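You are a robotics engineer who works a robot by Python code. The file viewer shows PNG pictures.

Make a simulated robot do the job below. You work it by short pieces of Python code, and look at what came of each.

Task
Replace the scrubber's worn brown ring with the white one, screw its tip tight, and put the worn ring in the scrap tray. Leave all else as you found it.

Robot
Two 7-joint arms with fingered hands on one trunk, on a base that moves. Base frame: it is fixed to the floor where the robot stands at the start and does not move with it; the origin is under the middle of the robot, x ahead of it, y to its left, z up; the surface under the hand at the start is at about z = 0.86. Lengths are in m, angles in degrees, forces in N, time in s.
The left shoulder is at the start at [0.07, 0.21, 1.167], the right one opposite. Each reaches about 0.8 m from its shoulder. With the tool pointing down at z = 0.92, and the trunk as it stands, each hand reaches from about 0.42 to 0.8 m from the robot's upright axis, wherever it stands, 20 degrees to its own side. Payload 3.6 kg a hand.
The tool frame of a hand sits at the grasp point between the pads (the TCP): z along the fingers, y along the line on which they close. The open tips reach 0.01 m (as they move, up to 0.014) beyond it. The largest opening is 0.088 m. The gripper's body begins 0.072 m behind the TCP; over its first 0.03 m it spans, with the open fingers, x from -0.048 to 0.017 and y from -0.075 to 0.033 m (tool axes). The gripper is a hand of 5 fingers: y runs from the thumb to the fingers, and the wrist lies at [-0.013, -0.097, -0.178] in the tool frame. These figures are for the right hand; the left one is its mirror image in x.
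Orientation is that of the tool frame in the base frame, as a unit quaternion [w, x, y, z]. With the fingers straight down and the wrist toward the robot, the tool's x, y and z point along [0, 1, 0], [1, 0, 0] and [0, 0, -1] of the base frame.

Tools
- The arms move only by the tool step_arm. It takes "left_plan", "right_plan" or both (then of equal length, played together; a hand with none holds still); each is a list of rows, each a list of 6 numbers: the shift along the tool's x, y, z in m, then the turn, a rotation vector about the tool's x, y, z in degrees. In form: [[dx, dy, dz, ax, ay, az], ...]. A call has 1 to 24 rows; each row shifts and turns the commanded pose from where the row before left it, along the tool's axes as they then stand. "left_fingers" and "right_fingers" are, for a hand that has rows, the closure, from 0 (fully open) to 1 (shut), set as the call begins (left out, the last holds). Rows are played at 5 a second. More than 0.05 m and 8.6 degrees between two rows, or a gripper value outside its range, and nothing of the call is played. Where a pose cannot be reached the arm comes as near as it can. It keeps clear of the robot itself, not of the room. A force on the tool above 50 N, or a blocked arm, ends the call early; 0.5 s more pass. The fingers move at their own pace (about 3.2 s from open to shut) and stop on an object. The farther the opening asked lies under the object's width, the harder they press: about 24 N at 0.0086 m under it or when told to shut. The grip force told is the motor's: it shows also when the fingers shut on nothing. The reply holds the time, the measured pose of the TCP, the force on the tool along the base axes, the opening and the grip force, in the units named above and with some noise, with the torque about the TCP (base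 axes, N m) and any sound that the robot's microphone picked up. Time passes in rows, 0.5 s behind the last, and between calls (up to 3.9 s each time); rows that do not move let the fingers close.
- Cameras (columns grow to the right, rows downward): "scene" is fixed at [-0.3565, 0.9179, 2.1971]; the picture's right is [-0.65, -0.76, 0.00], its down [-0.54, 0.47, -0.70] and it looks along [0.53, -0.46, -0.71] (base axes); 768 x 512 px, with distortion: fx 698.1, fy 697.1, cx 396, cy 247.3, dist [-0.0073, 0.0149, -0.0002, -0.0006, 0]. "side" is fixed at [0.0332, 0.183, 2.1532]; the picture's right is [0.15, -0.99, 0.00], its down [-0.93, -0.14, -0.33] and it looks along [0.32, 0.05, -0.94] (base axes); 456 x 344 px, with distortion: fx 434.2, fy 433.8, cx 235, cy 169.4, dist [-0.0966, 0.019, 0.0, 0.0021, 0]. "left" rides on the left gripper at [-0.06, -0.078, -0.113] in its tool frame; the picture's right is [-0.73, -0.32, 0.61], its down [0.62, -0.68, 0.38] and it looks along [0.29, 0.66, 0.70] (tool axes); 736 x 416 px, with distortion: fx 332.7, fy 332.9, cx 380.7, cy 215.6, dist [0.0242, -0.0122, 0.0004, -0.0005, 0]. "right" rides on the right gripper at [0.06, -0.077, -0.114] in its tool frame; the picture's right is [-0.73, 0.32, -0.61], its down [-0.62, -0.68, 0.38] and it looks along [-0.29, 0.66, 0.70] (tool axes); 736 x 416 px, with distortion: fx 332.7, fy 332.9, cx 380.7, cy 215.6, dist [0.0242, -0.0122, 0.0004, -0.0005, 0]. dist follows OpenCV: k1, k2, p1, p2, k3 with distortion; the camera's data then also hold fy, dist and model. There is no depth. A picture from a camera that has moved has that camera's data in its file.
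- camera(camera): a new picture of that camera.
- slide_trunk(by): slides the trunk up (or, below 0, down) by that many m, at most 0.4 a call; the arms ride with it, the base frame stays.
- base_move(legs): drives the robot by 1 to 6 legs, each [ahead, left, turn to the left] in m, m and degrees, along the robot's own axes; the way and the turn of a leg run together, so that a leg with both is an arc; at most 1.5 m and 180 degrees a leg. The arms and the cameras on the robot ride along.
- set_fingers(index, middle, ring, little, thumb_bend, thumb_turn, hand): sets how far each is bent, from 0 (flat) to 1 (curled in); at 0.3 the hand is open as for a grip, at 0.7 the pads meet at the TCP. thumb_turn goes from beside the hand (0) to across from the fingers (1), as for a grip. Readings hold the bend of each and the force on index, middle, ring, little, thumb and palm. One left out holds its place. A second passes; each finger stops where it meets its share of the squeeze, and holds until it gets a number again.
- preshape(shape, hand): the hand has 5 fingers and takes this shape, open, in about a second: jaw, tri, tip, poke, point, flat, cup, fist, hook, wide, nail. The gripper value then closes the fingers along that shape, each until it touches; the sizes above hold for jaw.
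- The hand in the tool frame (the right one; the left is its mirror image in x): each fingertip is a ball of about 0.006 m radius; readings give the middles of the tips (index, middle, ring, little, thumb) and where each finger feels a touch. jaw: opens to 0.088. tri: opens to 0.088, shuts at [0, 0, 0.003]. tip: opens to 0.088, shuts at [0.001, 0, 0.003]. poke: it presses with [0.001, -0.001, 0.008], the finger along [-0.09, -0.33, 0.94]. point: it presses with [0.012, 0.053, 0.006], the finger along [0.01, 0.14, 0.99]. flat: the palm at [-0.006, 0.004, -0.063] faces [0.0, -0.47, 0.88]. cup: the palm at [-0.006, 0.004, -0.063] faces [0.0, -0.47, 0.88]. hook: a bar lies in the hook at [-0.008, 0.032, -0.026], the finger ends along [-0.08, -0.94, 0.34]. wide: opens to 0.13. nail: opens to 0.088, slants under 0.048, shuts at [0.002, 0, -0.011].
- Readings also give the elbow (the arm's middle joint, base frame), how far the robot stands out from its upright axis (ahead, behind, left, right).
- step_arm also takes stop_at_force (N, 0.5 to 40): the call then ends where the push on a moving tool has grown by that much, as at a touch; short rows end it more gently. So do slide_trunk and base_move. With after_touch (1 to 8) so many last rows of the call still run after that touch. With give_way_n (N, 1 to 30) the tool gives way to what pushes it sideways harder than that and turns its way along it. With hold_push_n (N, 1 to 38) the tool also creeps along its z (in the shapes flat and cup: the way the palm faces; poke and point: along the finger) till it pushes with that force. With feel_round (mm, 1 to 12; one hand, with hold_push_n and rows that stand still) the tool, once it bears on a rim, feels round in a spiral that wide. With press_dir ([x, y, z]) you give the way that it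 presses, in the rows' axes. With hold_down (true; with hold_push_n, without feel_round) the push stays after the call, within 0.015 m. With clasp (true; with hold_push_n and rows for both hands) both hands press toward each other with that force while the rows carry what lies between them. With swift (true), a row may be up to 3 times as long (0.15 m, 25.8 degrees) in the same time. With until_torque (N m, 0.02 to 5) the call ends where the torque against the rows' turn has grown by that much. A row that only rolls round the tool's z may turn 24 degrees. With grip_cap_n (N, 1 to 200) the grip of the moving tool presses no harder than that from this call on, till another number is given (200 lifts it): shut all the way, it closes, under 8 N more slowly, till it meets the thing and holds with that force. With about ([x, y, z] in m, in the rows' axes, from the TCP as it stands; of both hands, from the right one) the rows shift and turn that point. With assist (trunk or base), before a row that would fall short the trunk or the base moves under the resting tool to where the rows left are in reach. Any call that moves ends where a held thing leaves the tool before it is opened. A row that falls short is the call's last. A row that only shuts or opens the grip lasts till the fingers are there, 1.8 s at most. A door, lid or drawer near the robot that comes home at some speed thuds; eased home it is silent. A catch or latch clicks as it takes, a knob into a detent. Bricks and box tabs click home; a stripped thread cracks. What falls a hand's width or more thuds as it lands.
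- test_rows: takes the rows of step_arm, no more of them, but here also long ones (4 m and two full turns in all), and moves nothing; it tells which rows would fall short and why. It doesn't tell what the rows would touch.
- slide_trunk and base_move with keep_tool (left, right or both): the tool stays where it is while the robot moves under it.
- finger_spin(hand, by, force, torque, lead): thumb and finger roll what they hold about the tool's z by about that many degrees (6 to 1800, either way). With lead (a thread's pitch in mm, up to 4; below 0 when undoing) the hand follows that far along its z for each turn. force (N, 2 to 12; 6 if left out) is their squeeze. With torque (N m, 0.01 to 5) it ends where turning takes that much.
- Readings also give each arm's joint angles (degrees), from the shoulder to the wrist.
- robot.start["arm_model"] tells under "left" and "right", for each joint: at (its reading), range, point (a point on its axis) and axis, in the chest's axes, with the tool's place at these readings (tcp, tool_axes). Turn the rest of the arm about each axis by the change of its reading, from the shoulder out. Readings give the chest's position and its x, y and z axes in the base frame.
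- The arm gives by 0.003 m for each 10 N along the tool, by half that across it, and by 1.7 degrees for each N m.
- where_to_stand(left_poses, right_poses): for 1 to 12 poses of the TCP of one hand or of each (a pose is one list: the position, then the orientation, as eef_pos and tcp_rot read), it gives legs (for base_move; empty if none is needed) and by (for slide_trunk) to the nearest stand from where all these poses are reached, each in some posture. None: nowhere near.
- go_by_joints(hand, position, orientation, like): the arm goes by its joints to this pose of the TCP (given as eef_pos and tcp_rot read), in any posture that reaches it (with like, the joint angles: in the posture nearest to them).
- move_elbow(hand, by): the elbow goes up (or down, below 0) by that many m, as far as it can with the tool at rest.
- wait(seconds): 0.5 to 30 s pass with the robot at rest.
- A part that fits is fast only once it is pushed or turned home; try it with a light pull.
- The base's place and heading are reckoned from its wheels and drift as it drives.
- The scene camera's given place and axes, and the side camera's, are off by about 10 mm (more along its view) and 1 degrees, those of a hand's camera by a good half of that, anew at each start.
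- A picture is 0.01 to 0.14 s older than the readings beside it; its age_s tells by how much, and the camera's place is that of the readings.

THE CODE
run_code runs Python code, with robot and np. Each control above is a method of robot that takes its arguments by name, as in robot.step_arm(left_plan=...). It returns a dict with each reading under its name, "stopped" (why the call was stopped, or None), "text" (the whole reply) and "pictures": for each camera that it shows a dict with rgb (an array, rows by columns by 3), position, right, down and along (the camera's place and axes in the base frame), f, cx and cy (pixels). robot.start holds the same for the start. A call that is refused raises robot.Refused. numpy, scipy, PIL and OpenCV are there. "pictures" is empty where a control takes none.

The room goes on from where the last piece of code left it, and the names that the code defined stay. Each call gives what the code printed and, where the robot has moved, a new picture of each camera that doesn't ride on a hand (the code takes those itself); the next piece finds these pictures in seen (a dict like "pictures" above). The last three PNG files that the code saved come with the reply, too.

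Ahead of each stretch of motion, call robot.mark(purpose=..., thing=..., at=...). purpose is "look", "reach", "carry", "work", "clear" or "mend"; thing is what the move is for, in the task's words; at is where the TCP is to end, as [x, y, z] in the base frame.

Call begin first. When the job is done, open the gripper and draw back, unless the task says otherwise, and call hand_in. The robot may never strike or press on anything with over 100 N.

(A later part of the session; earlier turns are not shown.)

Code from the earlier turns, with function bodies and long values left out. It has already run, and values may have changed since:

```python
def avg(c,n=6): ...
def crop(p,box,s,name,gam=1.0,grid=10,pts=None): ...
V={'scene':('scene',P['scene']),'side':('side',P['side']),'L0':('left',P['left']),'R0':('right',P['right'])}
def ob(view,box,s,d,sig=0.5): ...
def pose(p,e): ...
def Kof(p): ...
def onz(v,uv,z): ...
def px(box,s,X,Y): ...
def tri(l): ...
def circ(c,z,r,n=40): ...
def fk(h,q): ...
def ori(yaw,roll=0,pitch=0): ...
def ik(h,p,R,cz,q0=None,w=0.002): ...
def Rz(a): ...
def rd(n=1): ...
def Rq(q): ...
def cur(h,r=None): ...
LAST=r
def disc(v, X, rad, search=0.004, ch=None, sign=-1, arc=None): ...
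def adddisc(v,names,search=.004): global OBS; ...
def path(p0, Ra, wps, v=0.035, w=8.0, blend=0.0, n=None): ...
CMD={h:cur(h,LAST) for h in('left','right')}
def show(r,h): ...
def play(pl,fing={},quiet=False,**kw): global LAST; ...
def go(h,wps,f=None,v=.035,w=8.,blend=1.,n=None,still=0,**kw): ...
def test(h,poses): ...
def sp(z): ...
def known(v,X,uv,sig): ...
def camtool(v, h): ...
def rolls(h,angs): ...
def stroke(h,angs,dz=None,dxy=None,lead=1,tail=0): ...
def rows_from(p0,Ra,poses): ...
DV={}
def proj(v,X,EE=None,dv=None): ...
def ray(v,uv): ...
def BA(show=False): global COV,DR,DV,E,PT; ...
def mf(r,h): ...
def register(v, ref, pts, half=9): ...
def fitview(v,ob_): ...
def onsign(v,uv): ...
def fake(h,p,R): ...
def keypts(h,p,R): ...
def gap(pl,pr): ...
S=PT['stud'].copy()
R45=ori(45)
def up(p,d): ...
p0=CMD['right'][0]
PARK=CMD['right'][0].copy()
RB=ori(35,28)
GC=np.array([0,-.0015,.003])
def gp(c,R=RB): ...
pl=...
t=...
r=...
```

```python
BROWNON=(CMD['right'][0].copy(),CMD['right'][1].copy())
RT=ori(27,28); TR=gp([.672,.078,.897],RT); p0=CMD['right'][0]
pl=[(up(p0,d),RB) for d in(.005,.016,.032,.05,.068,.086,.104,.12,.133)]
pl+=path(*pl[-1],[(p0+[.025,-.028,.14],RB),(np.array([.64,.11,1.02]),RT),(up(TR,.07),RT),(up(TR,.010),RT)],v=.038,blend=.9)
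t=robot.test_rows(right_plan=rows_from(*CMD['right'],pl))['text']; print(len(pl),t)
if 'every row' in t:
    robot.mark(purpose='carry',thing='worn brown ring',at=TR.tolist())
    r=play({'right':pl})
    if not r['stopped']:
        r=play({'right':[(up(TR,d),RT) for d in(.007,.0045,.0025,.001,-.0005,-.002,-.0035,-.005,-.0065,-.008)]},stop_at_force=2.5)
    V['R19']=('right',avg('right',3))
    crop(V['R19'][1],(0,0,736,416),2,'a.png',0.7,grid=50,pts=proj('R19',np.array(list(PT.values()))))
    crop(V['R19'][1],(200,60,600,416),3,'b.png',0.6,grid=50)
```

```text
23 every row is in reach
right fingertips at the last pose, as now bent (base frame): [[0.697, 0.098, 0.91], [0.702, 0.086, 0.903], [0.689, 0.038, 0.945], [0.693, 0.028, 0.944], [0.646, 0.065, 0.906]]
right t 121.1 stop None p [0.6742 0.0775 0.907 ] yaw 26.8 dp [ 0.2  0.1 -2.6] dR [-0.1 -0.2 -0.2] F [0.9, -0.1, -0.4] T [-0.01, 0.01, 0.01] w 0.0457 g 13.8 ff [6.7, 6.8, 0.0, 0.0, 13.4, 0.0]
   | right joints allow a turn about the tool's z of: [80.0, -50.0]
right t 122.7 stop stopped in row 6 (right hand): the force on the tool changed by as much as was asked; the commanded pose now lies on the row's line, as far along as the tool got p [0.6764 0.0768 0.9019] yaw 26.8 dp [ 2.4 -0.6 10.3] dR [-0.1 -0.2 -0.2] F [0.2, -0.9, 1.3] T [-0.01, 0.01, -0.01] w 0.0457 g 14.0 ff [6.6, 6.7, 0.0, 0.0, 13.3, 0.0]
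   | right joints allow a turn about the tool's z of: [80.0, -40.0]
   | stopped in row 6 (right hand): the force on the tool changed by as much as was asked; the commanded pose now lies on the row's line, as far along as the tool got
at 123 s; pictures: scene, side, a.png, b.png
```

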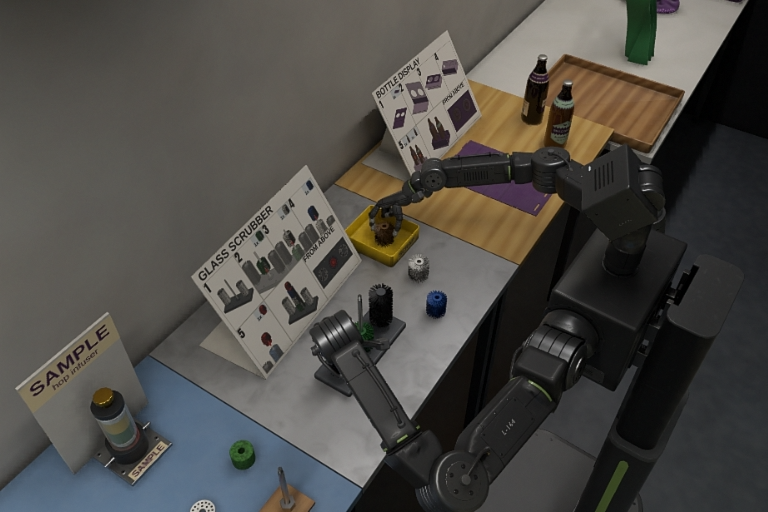

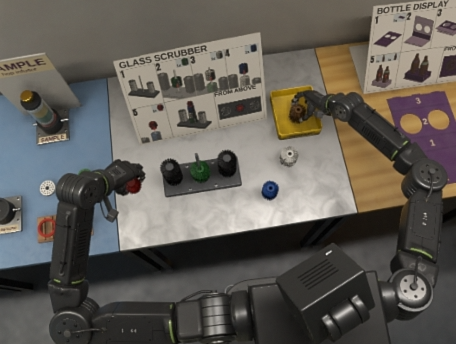

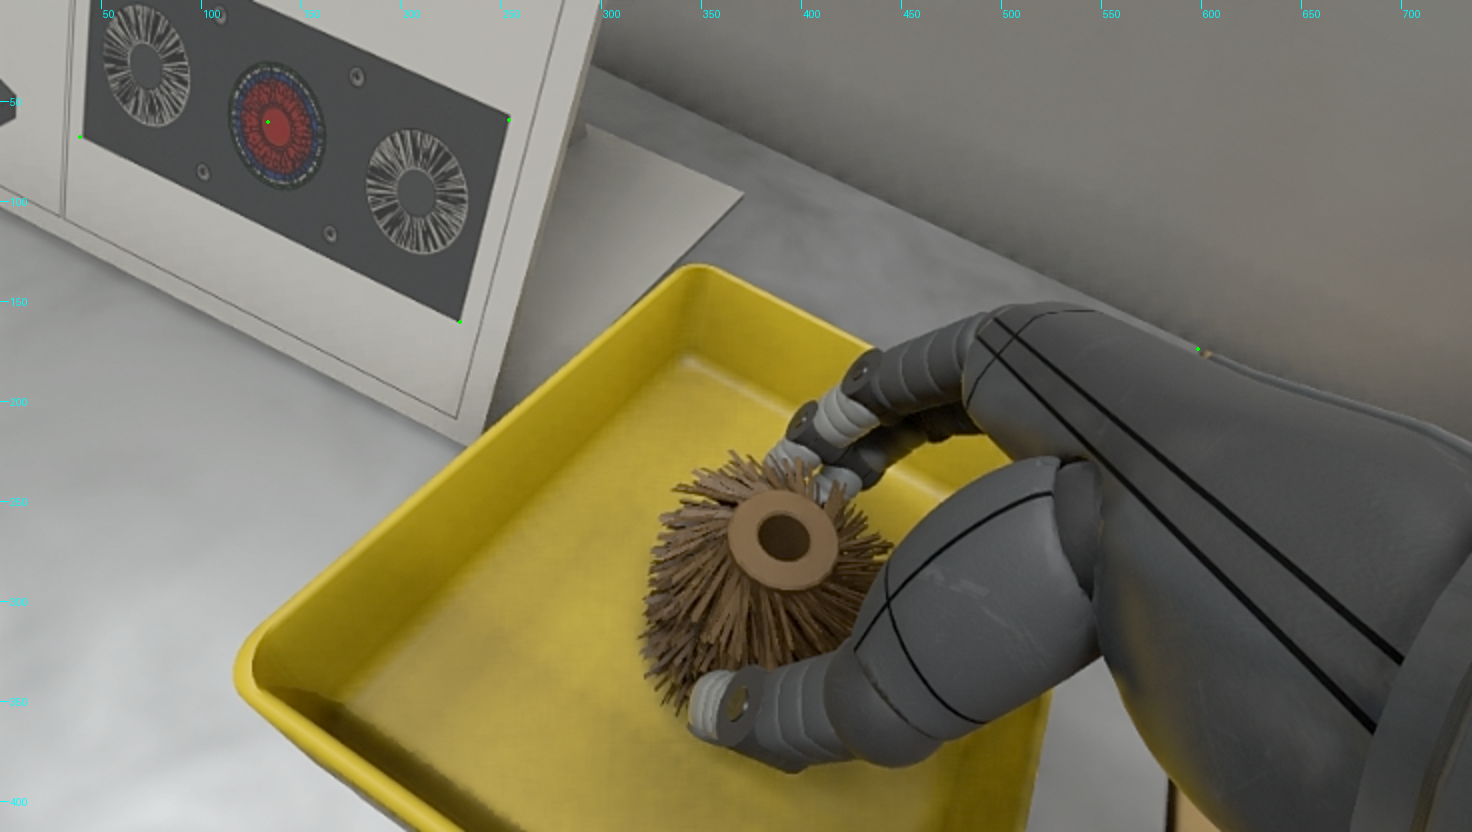

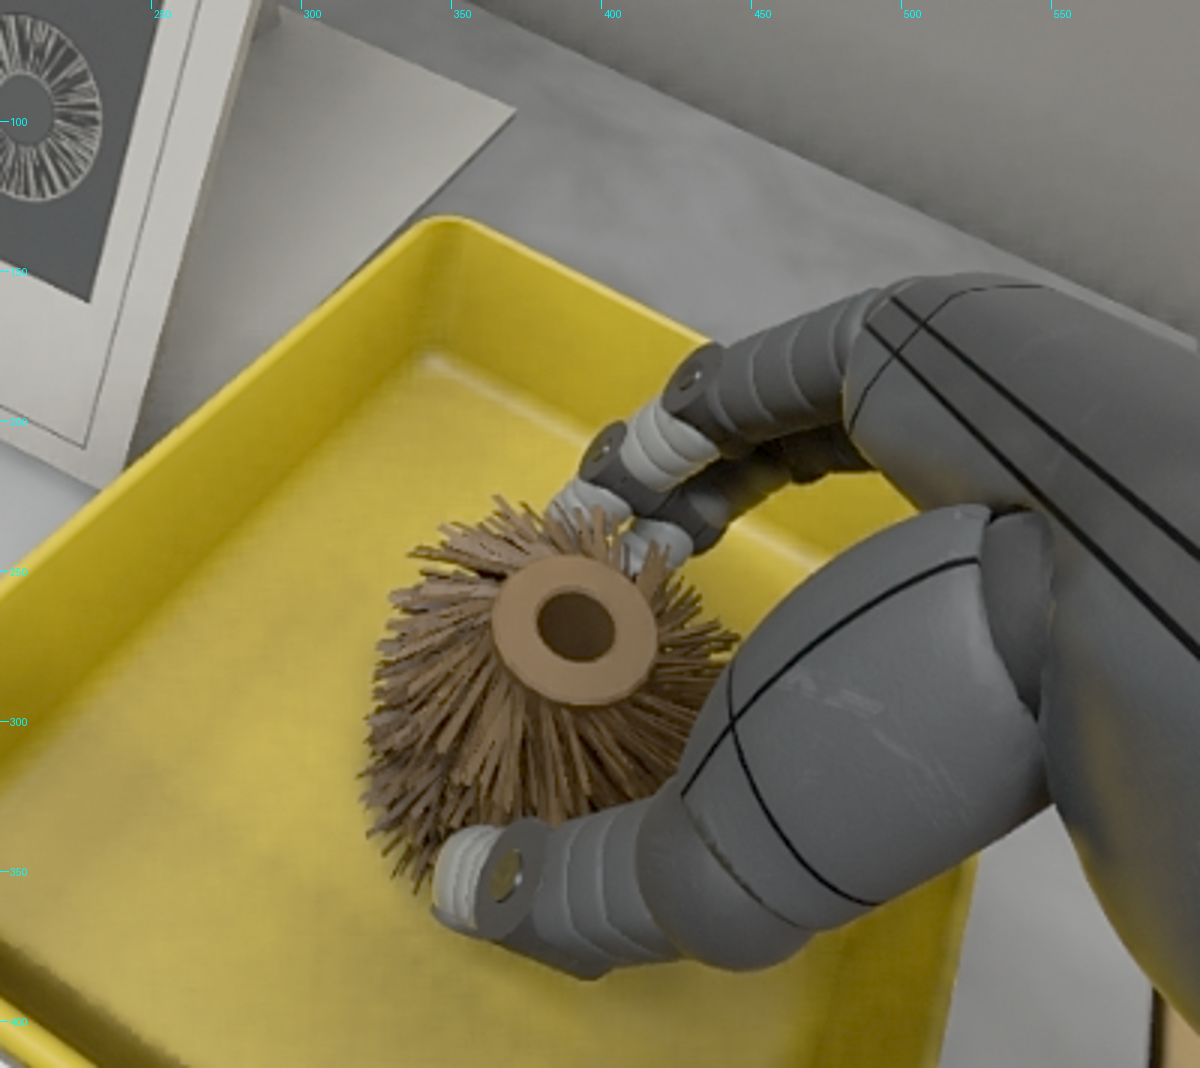

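```python
CMD['right']=(up(TR,.0018),RT); W=PT['white'].copy()
WG=gp([W[0],W[1],W[2]-.020])
pl=[CMD['right']]+path(*CMD['right'],[(up(TR,.06),RT),(up(WG,.075),RB),(up(WG,.042),RB)],v=.028,blend=.9)
t=robot.test_rows(right_plan=rows_from(*CMD['right'],pl))['text']; print(len(pl),t)
if 'every row' in t:
    robot.mark(purpose='reach',thing='white ring',at=WG.tolist())
    r=play({'right':pl},{'right':.22})
    V['R20']=('right',avg('right',3))
    crop(V['R20'][1],(0,0,736,416),2,'a.png',0.9,grid=50,pts=proj('R20',np.array(list(PT.values()))))
    print(camtool('R20','right')[0],CMD['right'][0]); print(disc('R20',W,.0055,.005,sign=1))
```

```text
11 every row is in reach
right fingertips at the last pose, as now bent (base frame): [[0.542, 0.112, 0.939], [0.549, 0.102, 0.933], [0.546, 0.051, 0.977], [0.552, 0.042, 0.976], [0.497, 0.073, 0.936]]
right t 126.3 stop None p [0.5237 0.0894 0.9379] yaw 35.0 dp [ 0.7  0.2 -0.4] dR [ 0.  -0.2 -0. ] F [-0.4, 0.4, -0.5] T [0.03, 0.03, -0.01] w 0.0696 g 0.1 ff [0.0, 0.0, 0.0, 0.1, 0.0, 0.0]
   | right joints allow a turn about the tool's z of: [130.0, -90.0]
[0.5229 0.0874 0.9379] [0.523  0.0892 0.9383]
(array([375.5507, 294.2394]), array([0.5261, 0.0956, 0.9137]), np.float64(0.005099024950842789), np.float64(0.8184406177167739))
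at 126 s; pictures: scene, side, a.png
```

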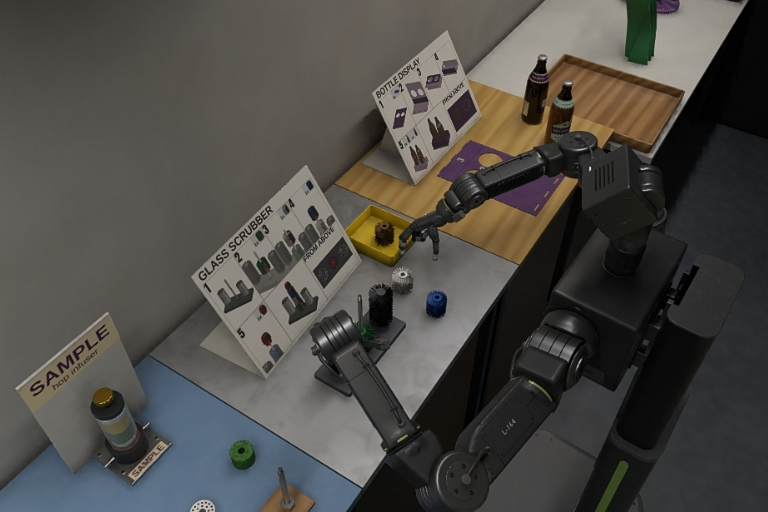

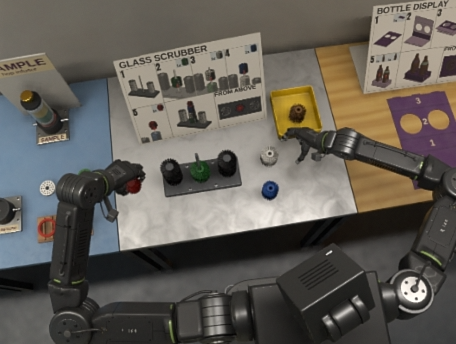

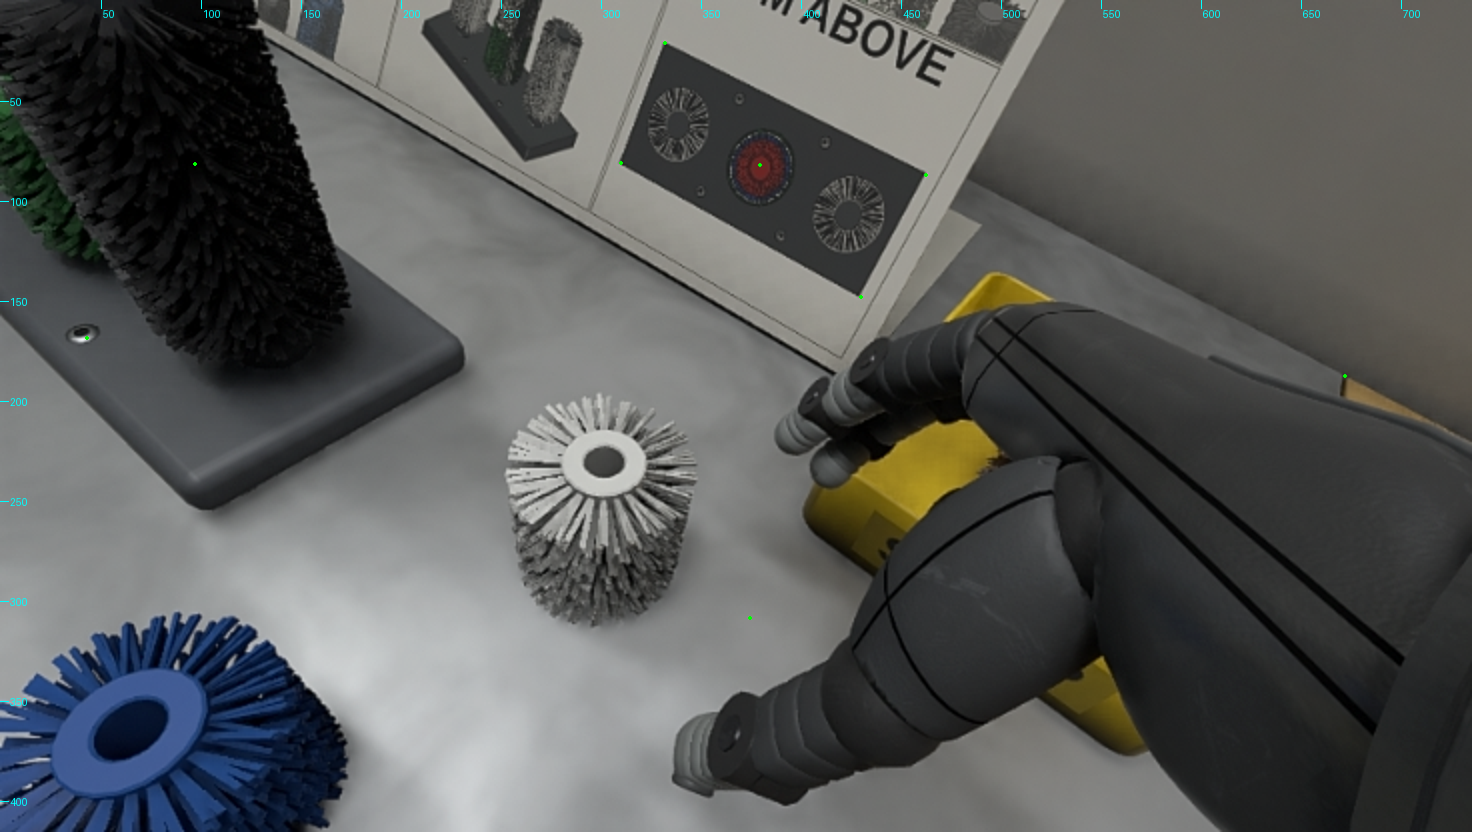

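```python
print(LAST['text'])
V['R21']=('right',avg('right',4)); V['L21']=('left',avg('left',4)); V['s21']=('side',avg('side',3)); V['c21']=('scene',avg('scene',3))
o=[(PT['sFR'],px((0,0),2,82,333)),(PT['aTL'],px((0,0),2,666,42)),(PT['aBL'],px((0,0),2,620,163)),(PT['aTR'],px((0,0),2,925.5,173)),(PT['aBR'],px((0,0),2,860,296.5))]
print(fitview('R21',o),fitview('R20',o))
for v in('R20','R21'): print(disc(v,onz(v,px((0,0),2,604,461),W[2]),.0055,.003,sign=1))
W2=disc('R21',onz('R21',px((0,0),2,604,461),W[2]),.0055,.003,sign=1)[1]
BL=disc('R21',onz('R21',px((0,0),2,131,731),W[2]),.0055,.003,sign=1); print(BL); BL=BL[1]
print(camtool('R21','right')[0]+DV['R21'][:3])
M=np.vstack([circ(W2,W2[2],.0055,12),circ(W2,W2[2],.026),circ(W2,.861,.026),[BL]])
crop(V['R21'][1],(230,180,380,330),7,'a.png',0.9,pts=proj('R21',M))
crop(V['c21'][1],(330,195,460,340),7,'b.png',0.8,pts=proj('c21',M))
crop(V['L21'][1],(340,0,620,220),5,'c.png',0.7,pts=proj('L21',M))
```

```text
clock: 126.3
left_eef_pos: [0.3033, 0.4852, 1.1093]
left_tcp_rot: [0.0, 0.868, 0.497, 0.002]
left_wrist_force: [-0.6, 0.5, 0.5]
left_ft_torque: [0.01, -0.01, -0.03]
left_gripper_width: 0.0304
left_grasp_force: 20.3
left_shape: tri
left_bend: [0.55, 0.55, 1.0, 1.0, 0.55, 1.0]
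left_finger forces: [11.2, 8.7, 0.0, 0.0, 20.1, 0.1]
left_fingertips: [[-0.0072, 0.022, 0.0028], [0.0084, 0.0221, 0.0028], [0.0205, -0.004, -0.0551], [0.0309, -0.0042, -0.0587], [0.0, -0.0236, 0.003]]
left_touch: [[-0.0069, 0.0195, 0.0025], [0.0059, 0.0191, 0.0039], -, -, [0.0, -0.0208, 0.0028]]
left_joint angles: [-8.0, 86.9, 33.2, 107.3, 111.3, -81.5, -25.7]
left_elbow: [-0.0467, 0.521, 1.1654]
right_eef_pos: [0.5237, 0.0894, 0.9379]
right_tcp_rot: [-0.213, 0.448, 0.861, 0.113]
right_wrist_force: [-0.4, 0.4, -0.5]
right_ft_torque: [0.03, 0.03, -0.01]
right_gripper_width: 0.0696
right_grasp_force: 0.1
right_shape: tri
right_bend: [0.39, 0.39, 0.95, 0.96, 0.38, 0.99]
right_finger forces: [0.0, 0.0, 0.0, 0.1, 0.0, 0.0]
right_fingertips: [[0.0073, 0.0404, 0.0021], [-0.007, 0.0404, 0.0045], [-0.0215, -0.0055, -0.0463], [-0.0308, -0.0075, -0.0517], [-0.0001, -0.0414, 0.0029]]
right_joint angles: [80.6, 46.0, -91.9, 106.0, 71.3, -38.9, 55.2]
right_elbow: [0.3981, -0.3181, 1.1315]
right joints allow a turn about the tool's z of: [130.0, -90.0]
trunk travel left (down, up): [-0.703, 0.237]
robot x, y, heading: [0.0033, 0.0029, 14.9]
stands out: [0.596, 0.267, 0.578, 0.475]
chest position: [0.0017, 0.0019, 1.1676]
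chest axes: [[0.9658, 0.2592, -0.0024], [-0.2592, 0.9658, -0.0009], [0.0021, 0.0015, 1.0]]
(array([ 0.    , -0.0004, -0.0013, -0.0006, -0.0046,  0.0017]), np.float64(8.7917332540605), 5) (array([ 0.    , -0.0004, -0.0013, -0.0006, -0.0046,  0.0017]), np.float64(8.7917332540605), 5)
(array([301.7958, 230.5257]), array([0.5122, 0.149 , 0.9137]), np.float64(0.00565462669696149), np.float64(10.531933539837263))
(array([301.7958, 230.5228]), array([0.5122, 0.149 , 0.9137]), np.float64(0.005658172813189137), np.float64(10.69399848207626))
(array([ 64.9064, 364.0516]), array([0.4047, 0.133 , 0.9137]), np.float64(0.005761159249592692), np.float64(7.99226138544387))
[0.5229 0.0871 0.9366]
at 126 s; pictures: a.png, b.png, c.png
```

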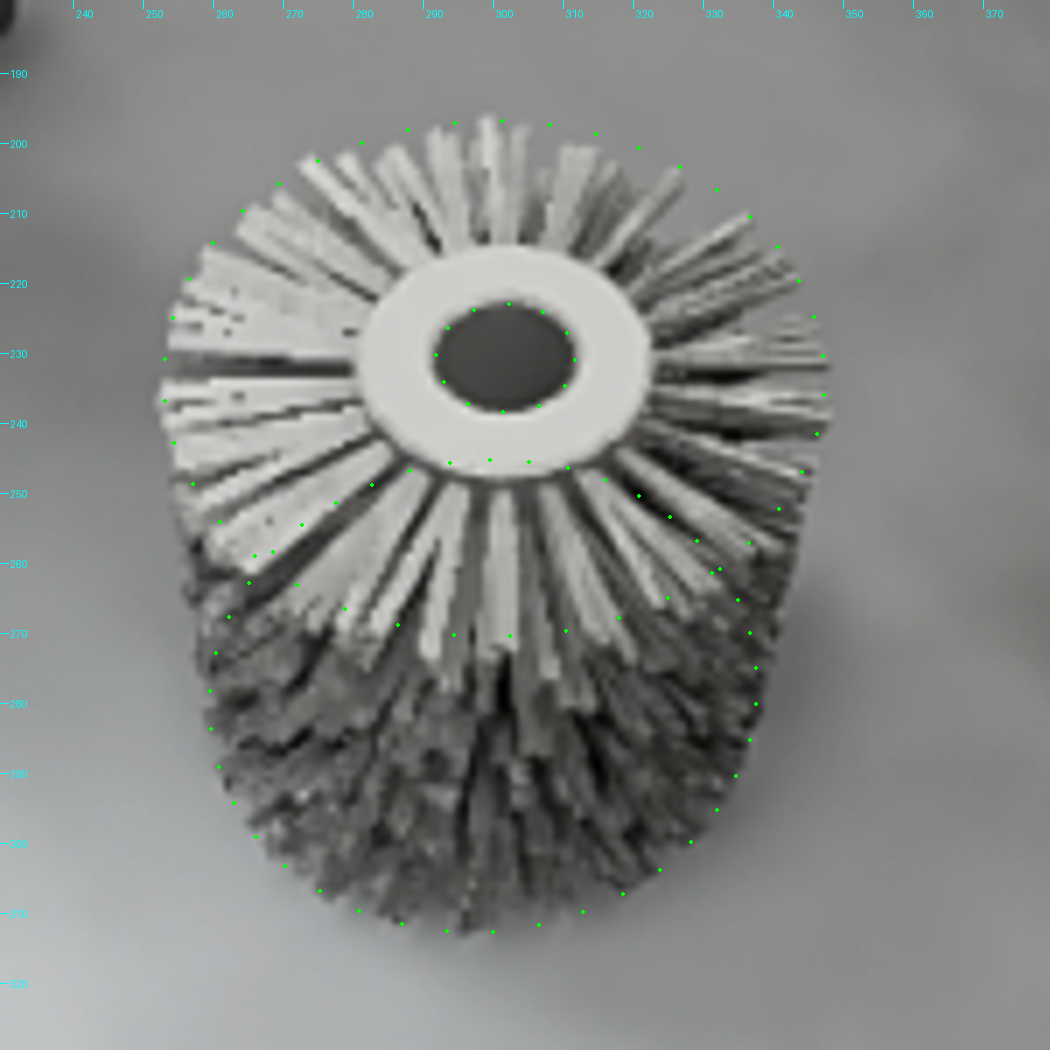

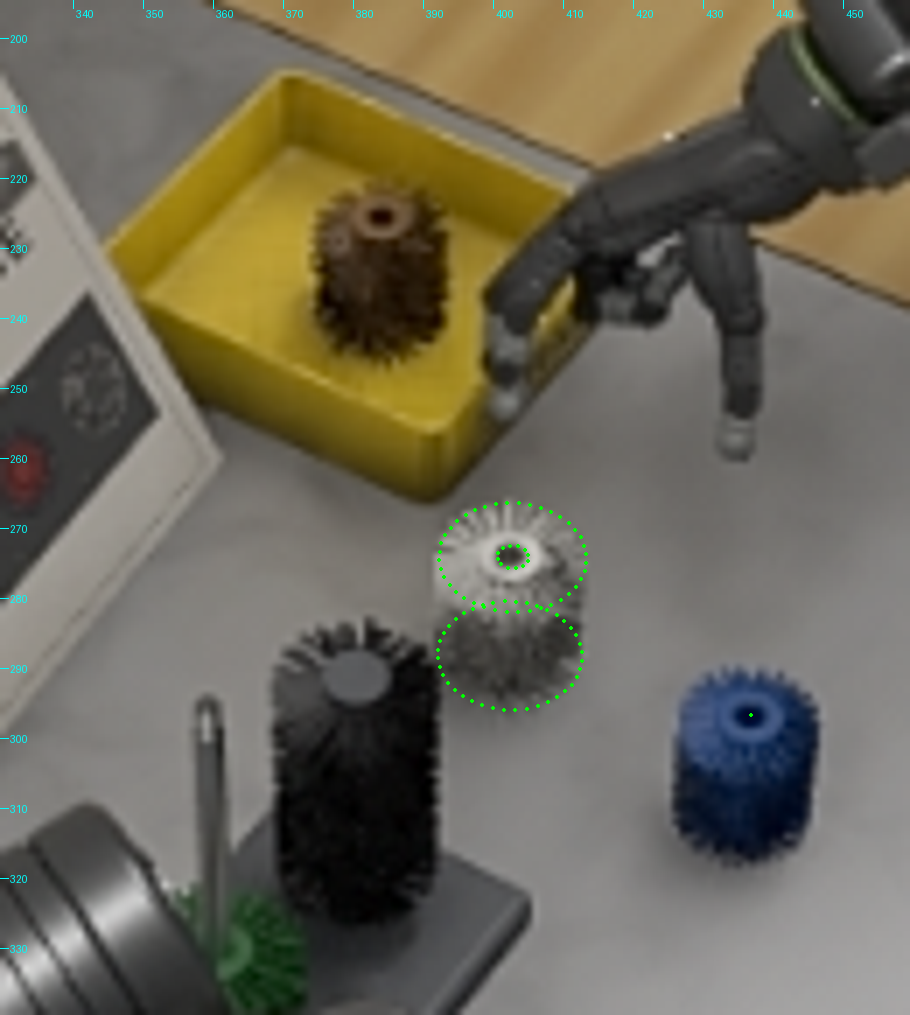

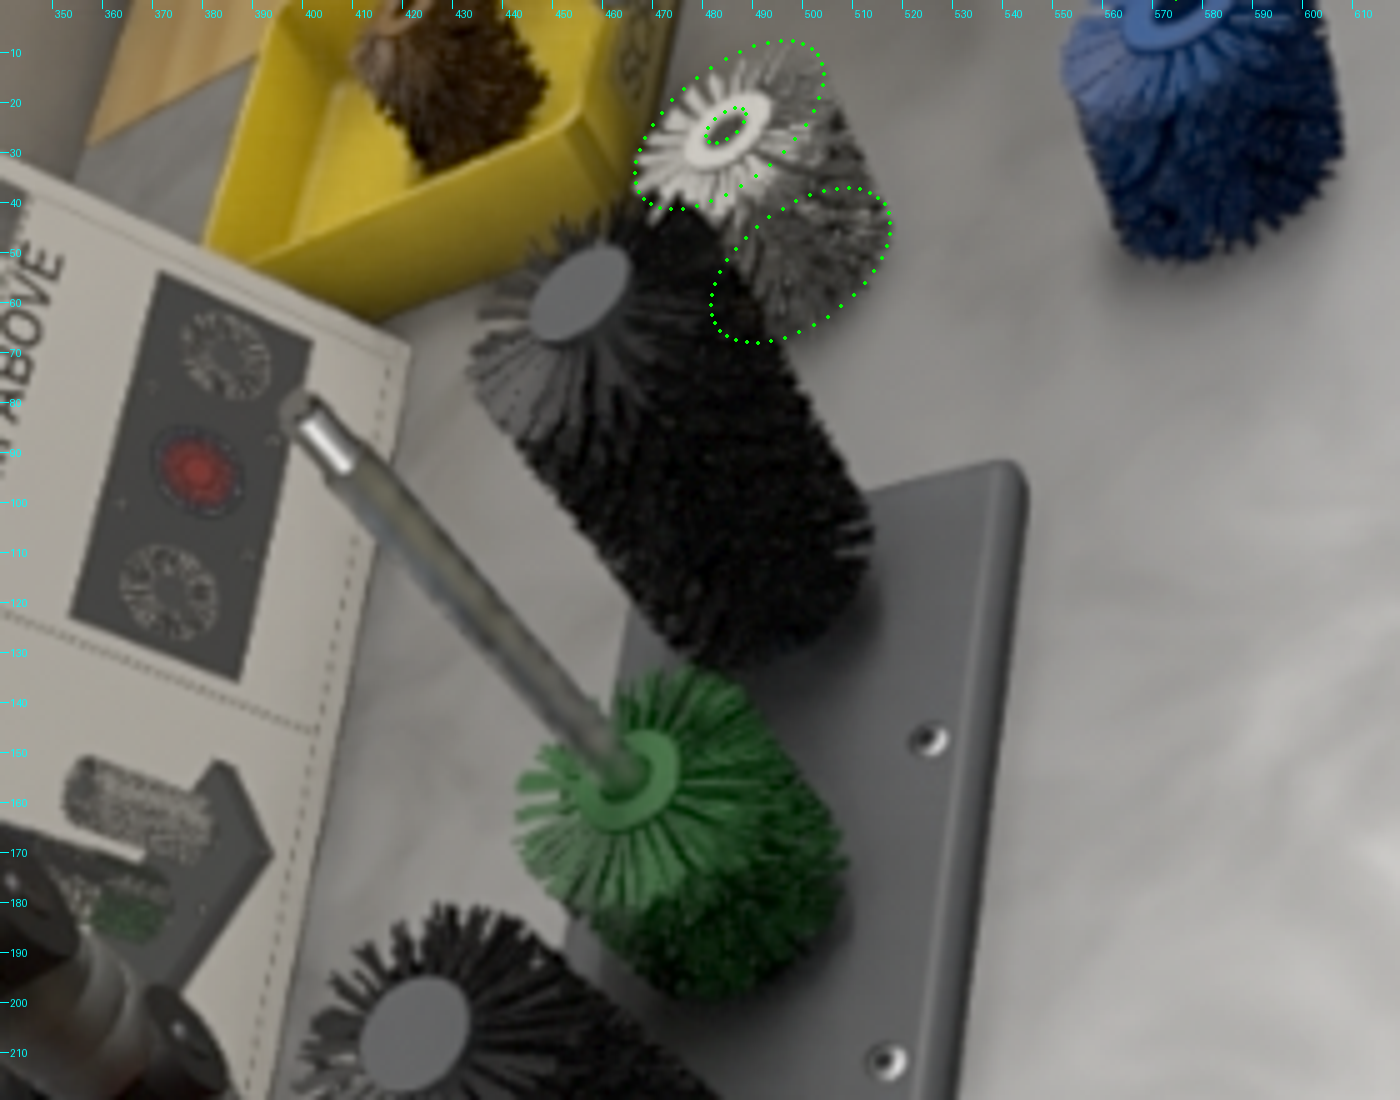

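```python
CMD['right']=(np.array([.5232,.0882,.9376]),RB)
WG=gp([W2[0],W2[1],W2[2]-.020])
robot.mark(purpose='reach',thing='white ring',at=WG.tolist())
r=go('right',[(up(WG,.04),RB),(WG,RB)],v=.018,blend=.8)
V['R22']=('right',avg('right',3))
print(camtool('R22','right')[0],CMD['right'][0]); print(disc('R22',W2,.0055,.005,sign=1))
print('brown hole in hand was',px((200,60),3,577,627))
crop(V['R22'][1],(0,0,736,416),2,'a.png',0.9,grid=50,pts=proj('R22',np.array(list(PT.values())+[W2])))
```

```text
right t 128.1 stop None p [0.5155 0.1502 0.8972] yaw 35.0 dp [1.2 1.5 0.9] dR [ 0.  -0.2 -0. ] F [1.0, 0.1, 0.3] T [0.04, 0.01, -0.01] w 0.0696 g 0.1 ff [0.0, 0.0, 0.1, 0.0, 0.0, 0.0]
   | right joints allow a turn about the tool's z of: [120.0, -10.0]
[0.5141 0.1478 0.8957] [0.5143 0.1487 0.8963]
(array([395.4753, 268.2341]), array([0.5122, 0.1482, 0.9137]), np.float64(0.005594459048682268), np.float64(9.550970548558634))
brown hole in hand was [391.8333 268.5   ]
at 128 s; pictures: scene, side, a.png
```

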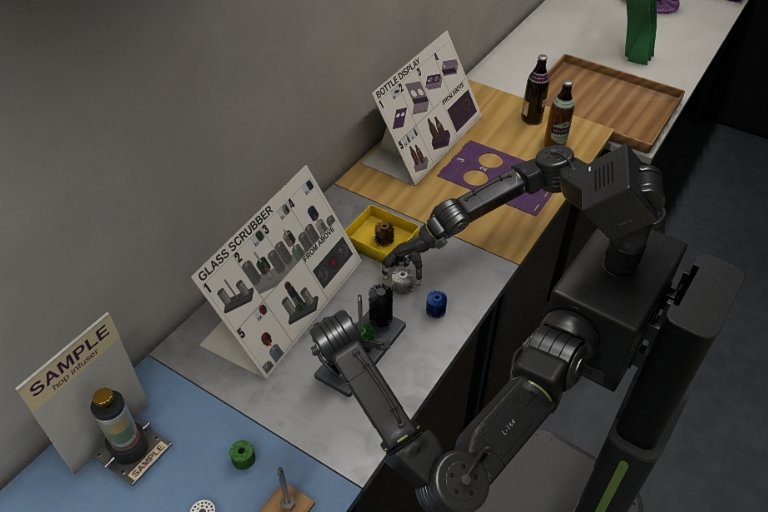

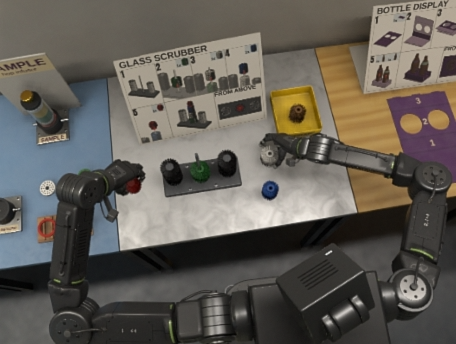

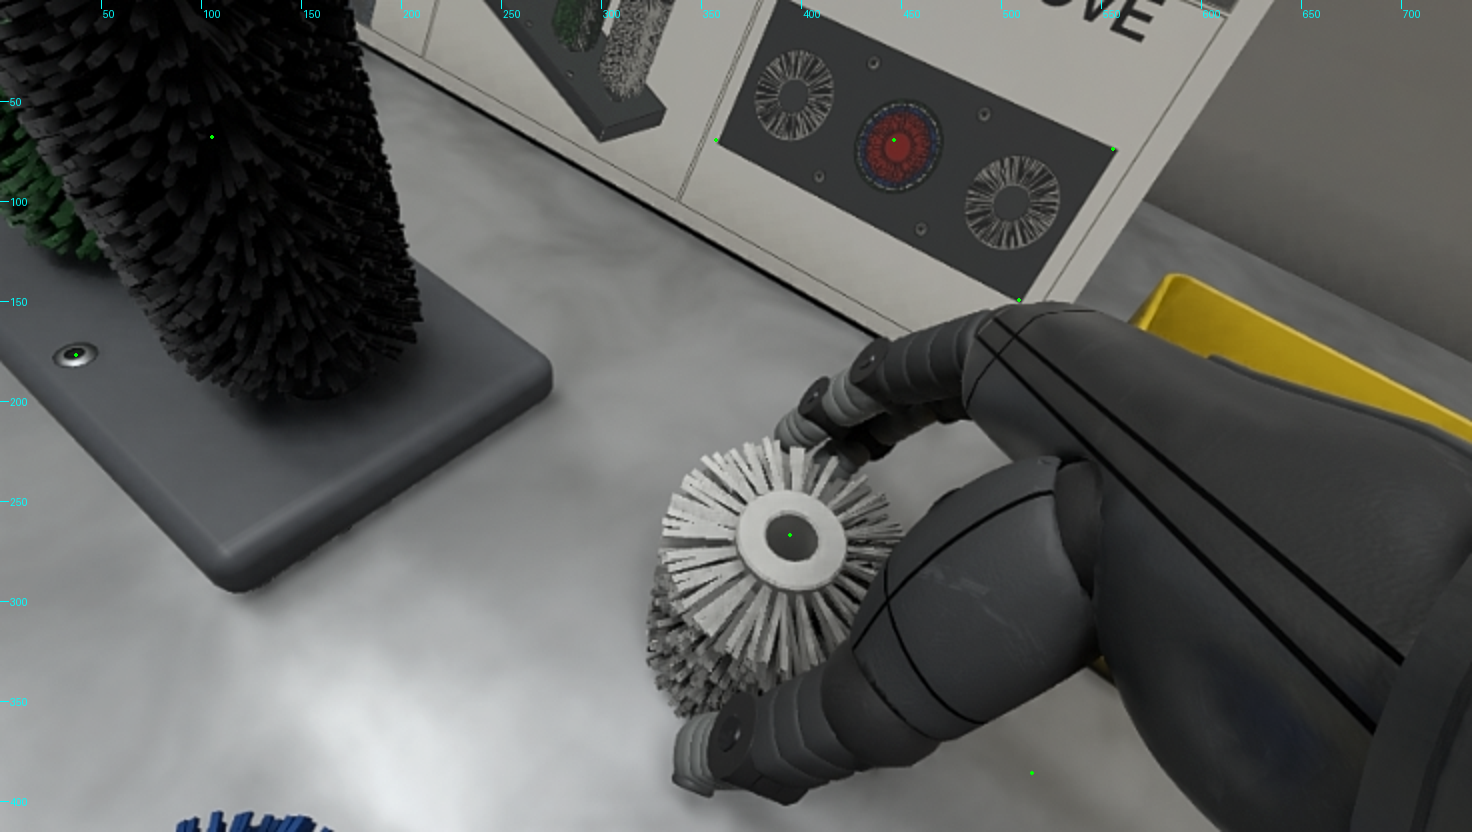

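```python
r=play({'right':[CMD['right']]*3},{'right':1.0},grip_cap_n=14); print(r['right_fingertips'],r.get('right_touch'))
V['R23']=('right',avg('right',1))
if not r['stopped'] and .038<r['right_gripper_width']<.052 and min(r['right_finger forces'][:2])>2:
    pb=BROWNON[0]
    robot.mark(purpose='carry',thing='white ring',at=pb.tolist())
    r=go('right',[(up(WG,.06),RB),(np.array([.485,.21,1.085]),RB),(pb+[.008,-.02,.146],RB),(up(pb,.140),RB),(up(pb,.128),RB)],v=.026,blend=1.0)
    V['R24']=('right',avg('right',4)); V['L24']=('left',avg('left',4)); V['c24']=('scene',avg('scene',3))
    crop(V['R23'][1],(200,160,500,416),4,'a.png',0.8,grid=50)
    crop(V['R24'][1],(200,160,500,416),4,'b.png',0.8,grid=50,pts=proj('R24',np.array(list(PT.values()))))
    crop(V['L24'][1],(300,0,480,140),8,'c.png',0.7,pts=proj('L24',np.array(list(PT.values()))))
    print(camtool('R24','right')[0],CMD['right'][0])
```

```text
right t 130.1 stop None p [0.5155 0.1502 0.8972] yaw 35.0 dp [1.2 1.5 0.9] dR [ 0.  -0.2 -0. ] F [-1.2, 0.0, -0.4] T [-0.01, 0.01, 0.0] w 0.0451 g 13.7 ff [6.7, 6.5, 0.0, 0.1, 13.1, 0.1]
   | right_mean force: [-0.09, -0.11, 0.02]
   | right joints allow a turn about the tool's z of: [120.0, -10.0]
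[[0.0081, 0.0269, 0.0031], [-0.0076, 0.0289, 0.0035], [-0.0202, -0.0058, -0.0513], [-0.0298, -0.0072, -0.057], [0.0, -0.032, 0.0032]] [[0.0069, 0.0243, 0.0036], [-0.006, 0.0249, 0.0033], None, None, [-0.0004, -0.0282, 0.0033]]
right t 133.8 stop None p [0.4268 0.3499 1.1084] yaw 35.0 dp [0.3 1.5 1.8] dR [-0.2 -0.1  0. ] F [0.0, 0.7, -0.7] T [0.02, 0.0, 0.03] w 0.0447 g 13.8 ff [7.4, 6.8, 0.1, 0.0, 14.0, 0.0]
   | right joints allow a turn about the tool's z of: [50.0, -100.0]
[0.4268 0.3486 1.1077] [0.4265 0.3484 1.1066]
at 134 s; pictures: scene, side, a.png, b.png, c.png
```

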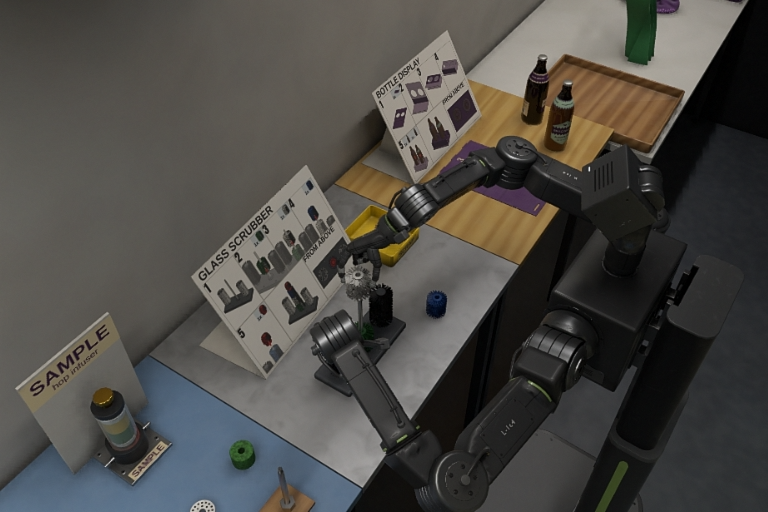

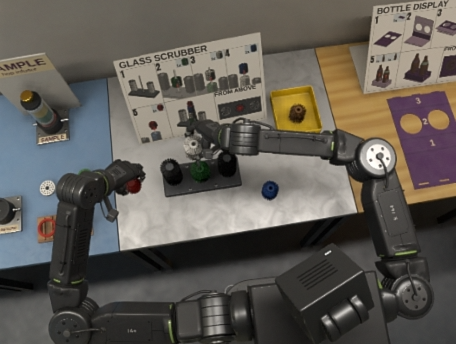

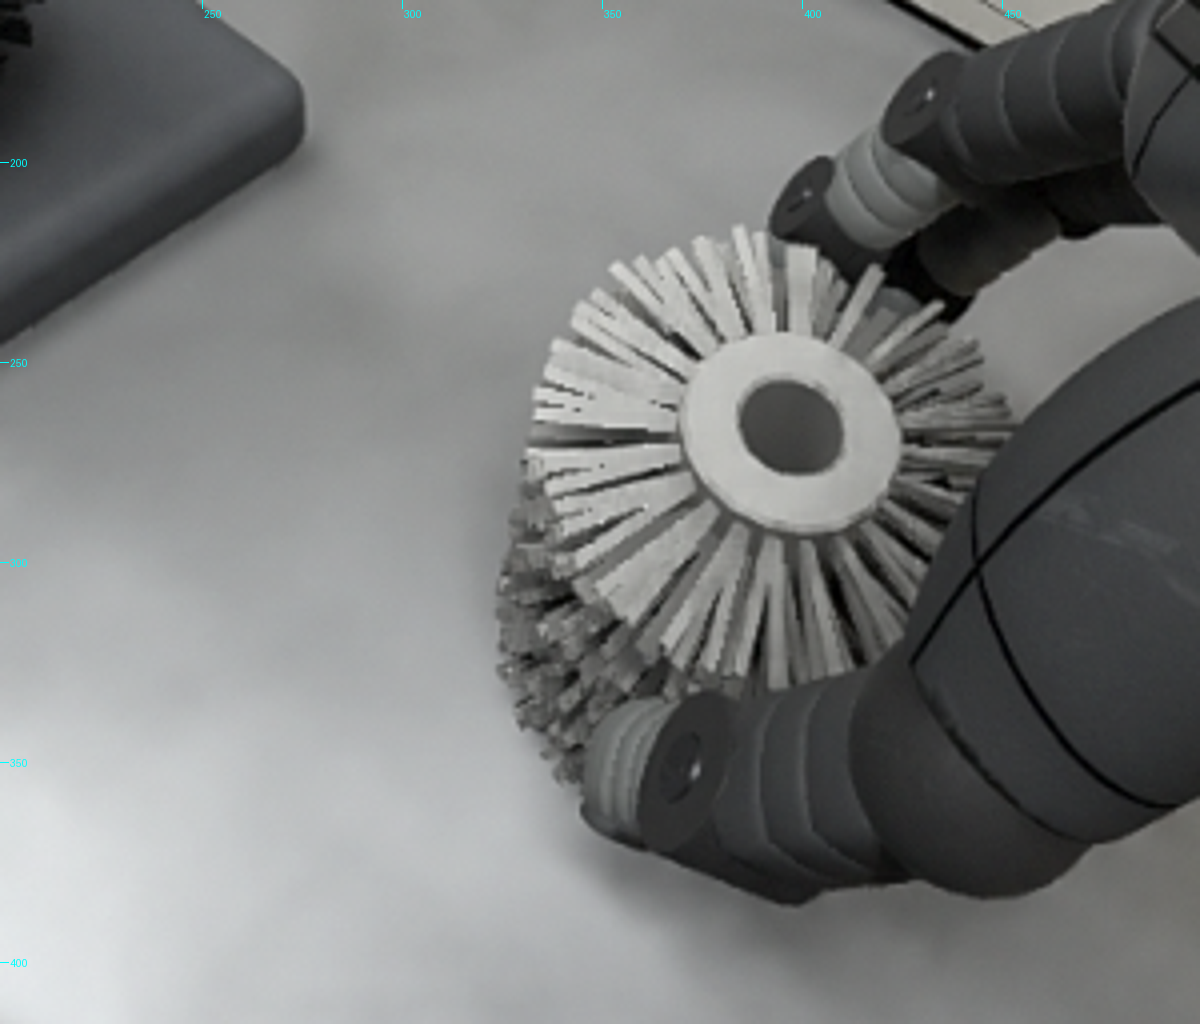

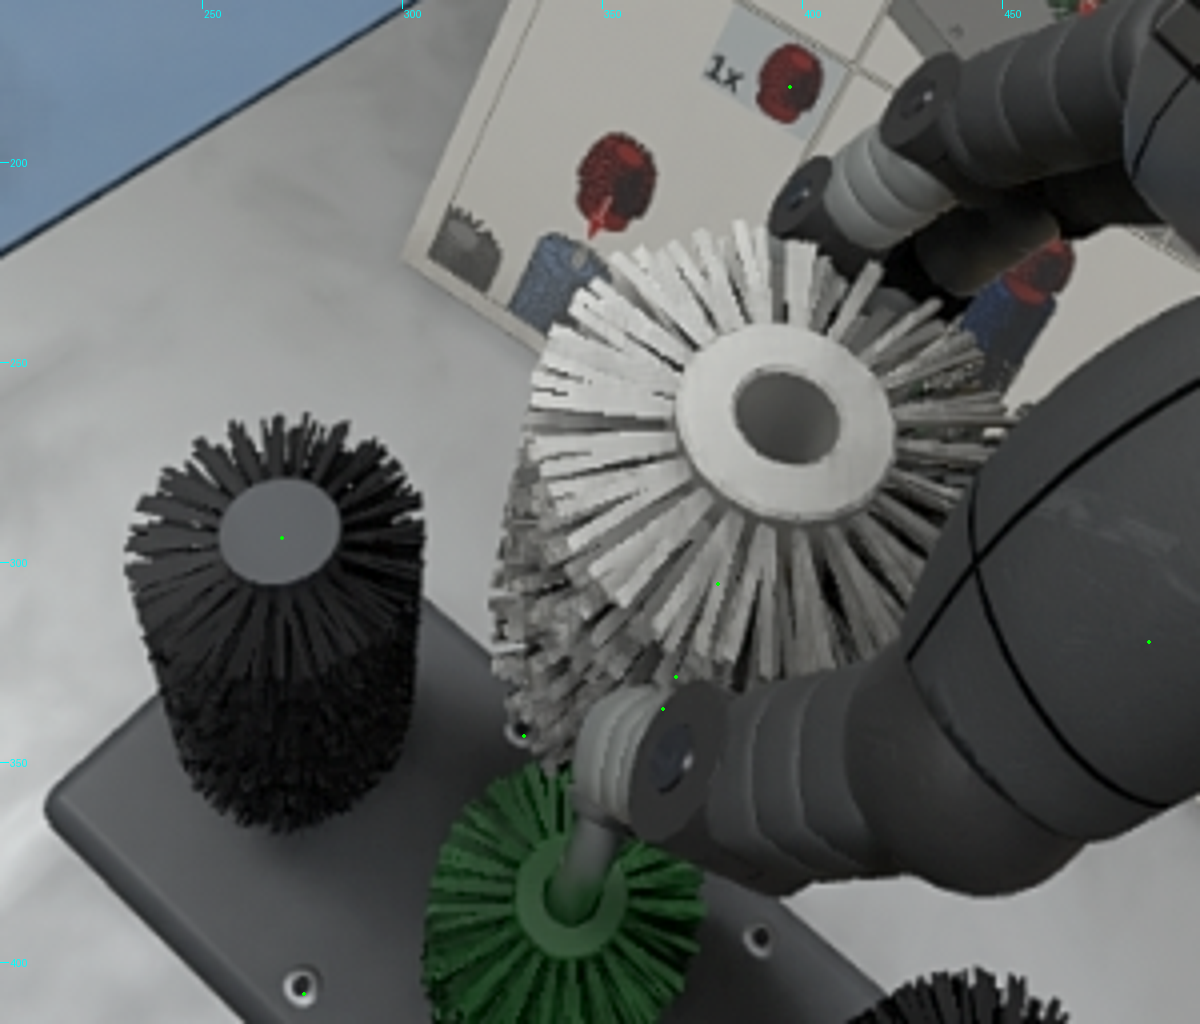

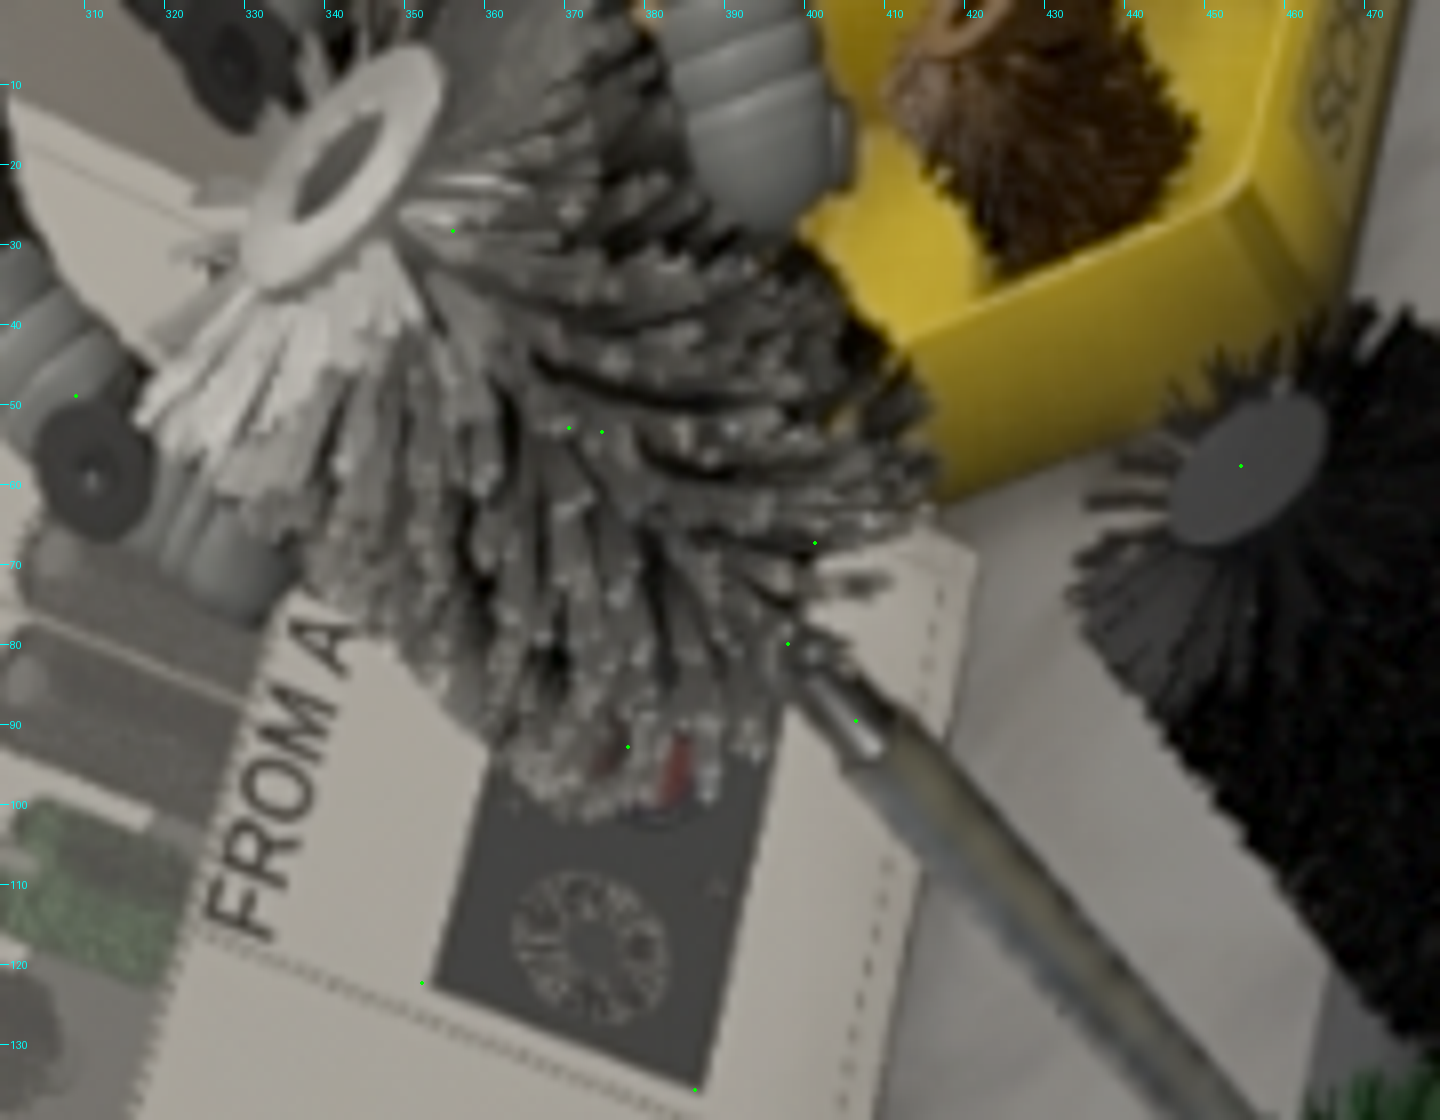

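```python
def regL(v):
    DV.pop(v,None)
    o=register(v,'L12',[PT['sFL'],PT['sFR'],PT['ri'],PT['gi']])+[(PT[k],disc(v,PT[k],.0112,.003)[0]) for k in('Lp','Rp')]
    return fitview(v,o)
print(regL('L24'))
Bx=(200,160)
print(fitview('R24',[(PT['Lp'],disc('R24',PT['Lp'],.0112,.003)[0]),(PT['sFL'],px(Bx,4,301,986)),(PT['sBL'],px(Bx,4,521,729)),(PT['ri'],px(Bx,4,790,84)),(sp(.9428),px(Bx,4,572,897))]))
uR=px(Bx,4,787,416); uL=px((300,0),8,342,167)
H=tri([('R24',uR),('L24',uL)]); print(H,H-S,proj('R24',H)-uR,proj('L24',H)-uL)
print(onz('R24',uR,1.1255),onz('R24',uR,1.1245))
M=np.vstack([circ(S,H[2]-.002,.026),circ(S,H[2]-.051,.026),[sp(z) for z in np.arange(.95,1.13,.01)]])
crop(V['R24'][1],(290,200,470,416),5,'b.png',0.8,grid=50,pts=proj('R24',M))
crop(V['L24'][1],(300,0,480,140),8,'c.png',0.7,pts=proj('L24',M))
```

```text
(array([-0.0001,  0.0003,  0.0006,  0.0002, -0.0015, -0.0003]), np.float64(2.265207306474771), 6)
(array([ 0.    , -0.001 , -0.0001, -0.0024, -0.0003,  0.0025]), np.float64(9.072788630647496), 5)
[0.4268 0.3498 1.1247] [0.0023 0.0011 0.0635] [[-0.1045  0.477 ]] [[-0.2958  0.0462]]
[0.4265 0.3497 1.1255] [0.4271 0.35   1.1245]
at 134 s; pictures: b.png, c.png
```

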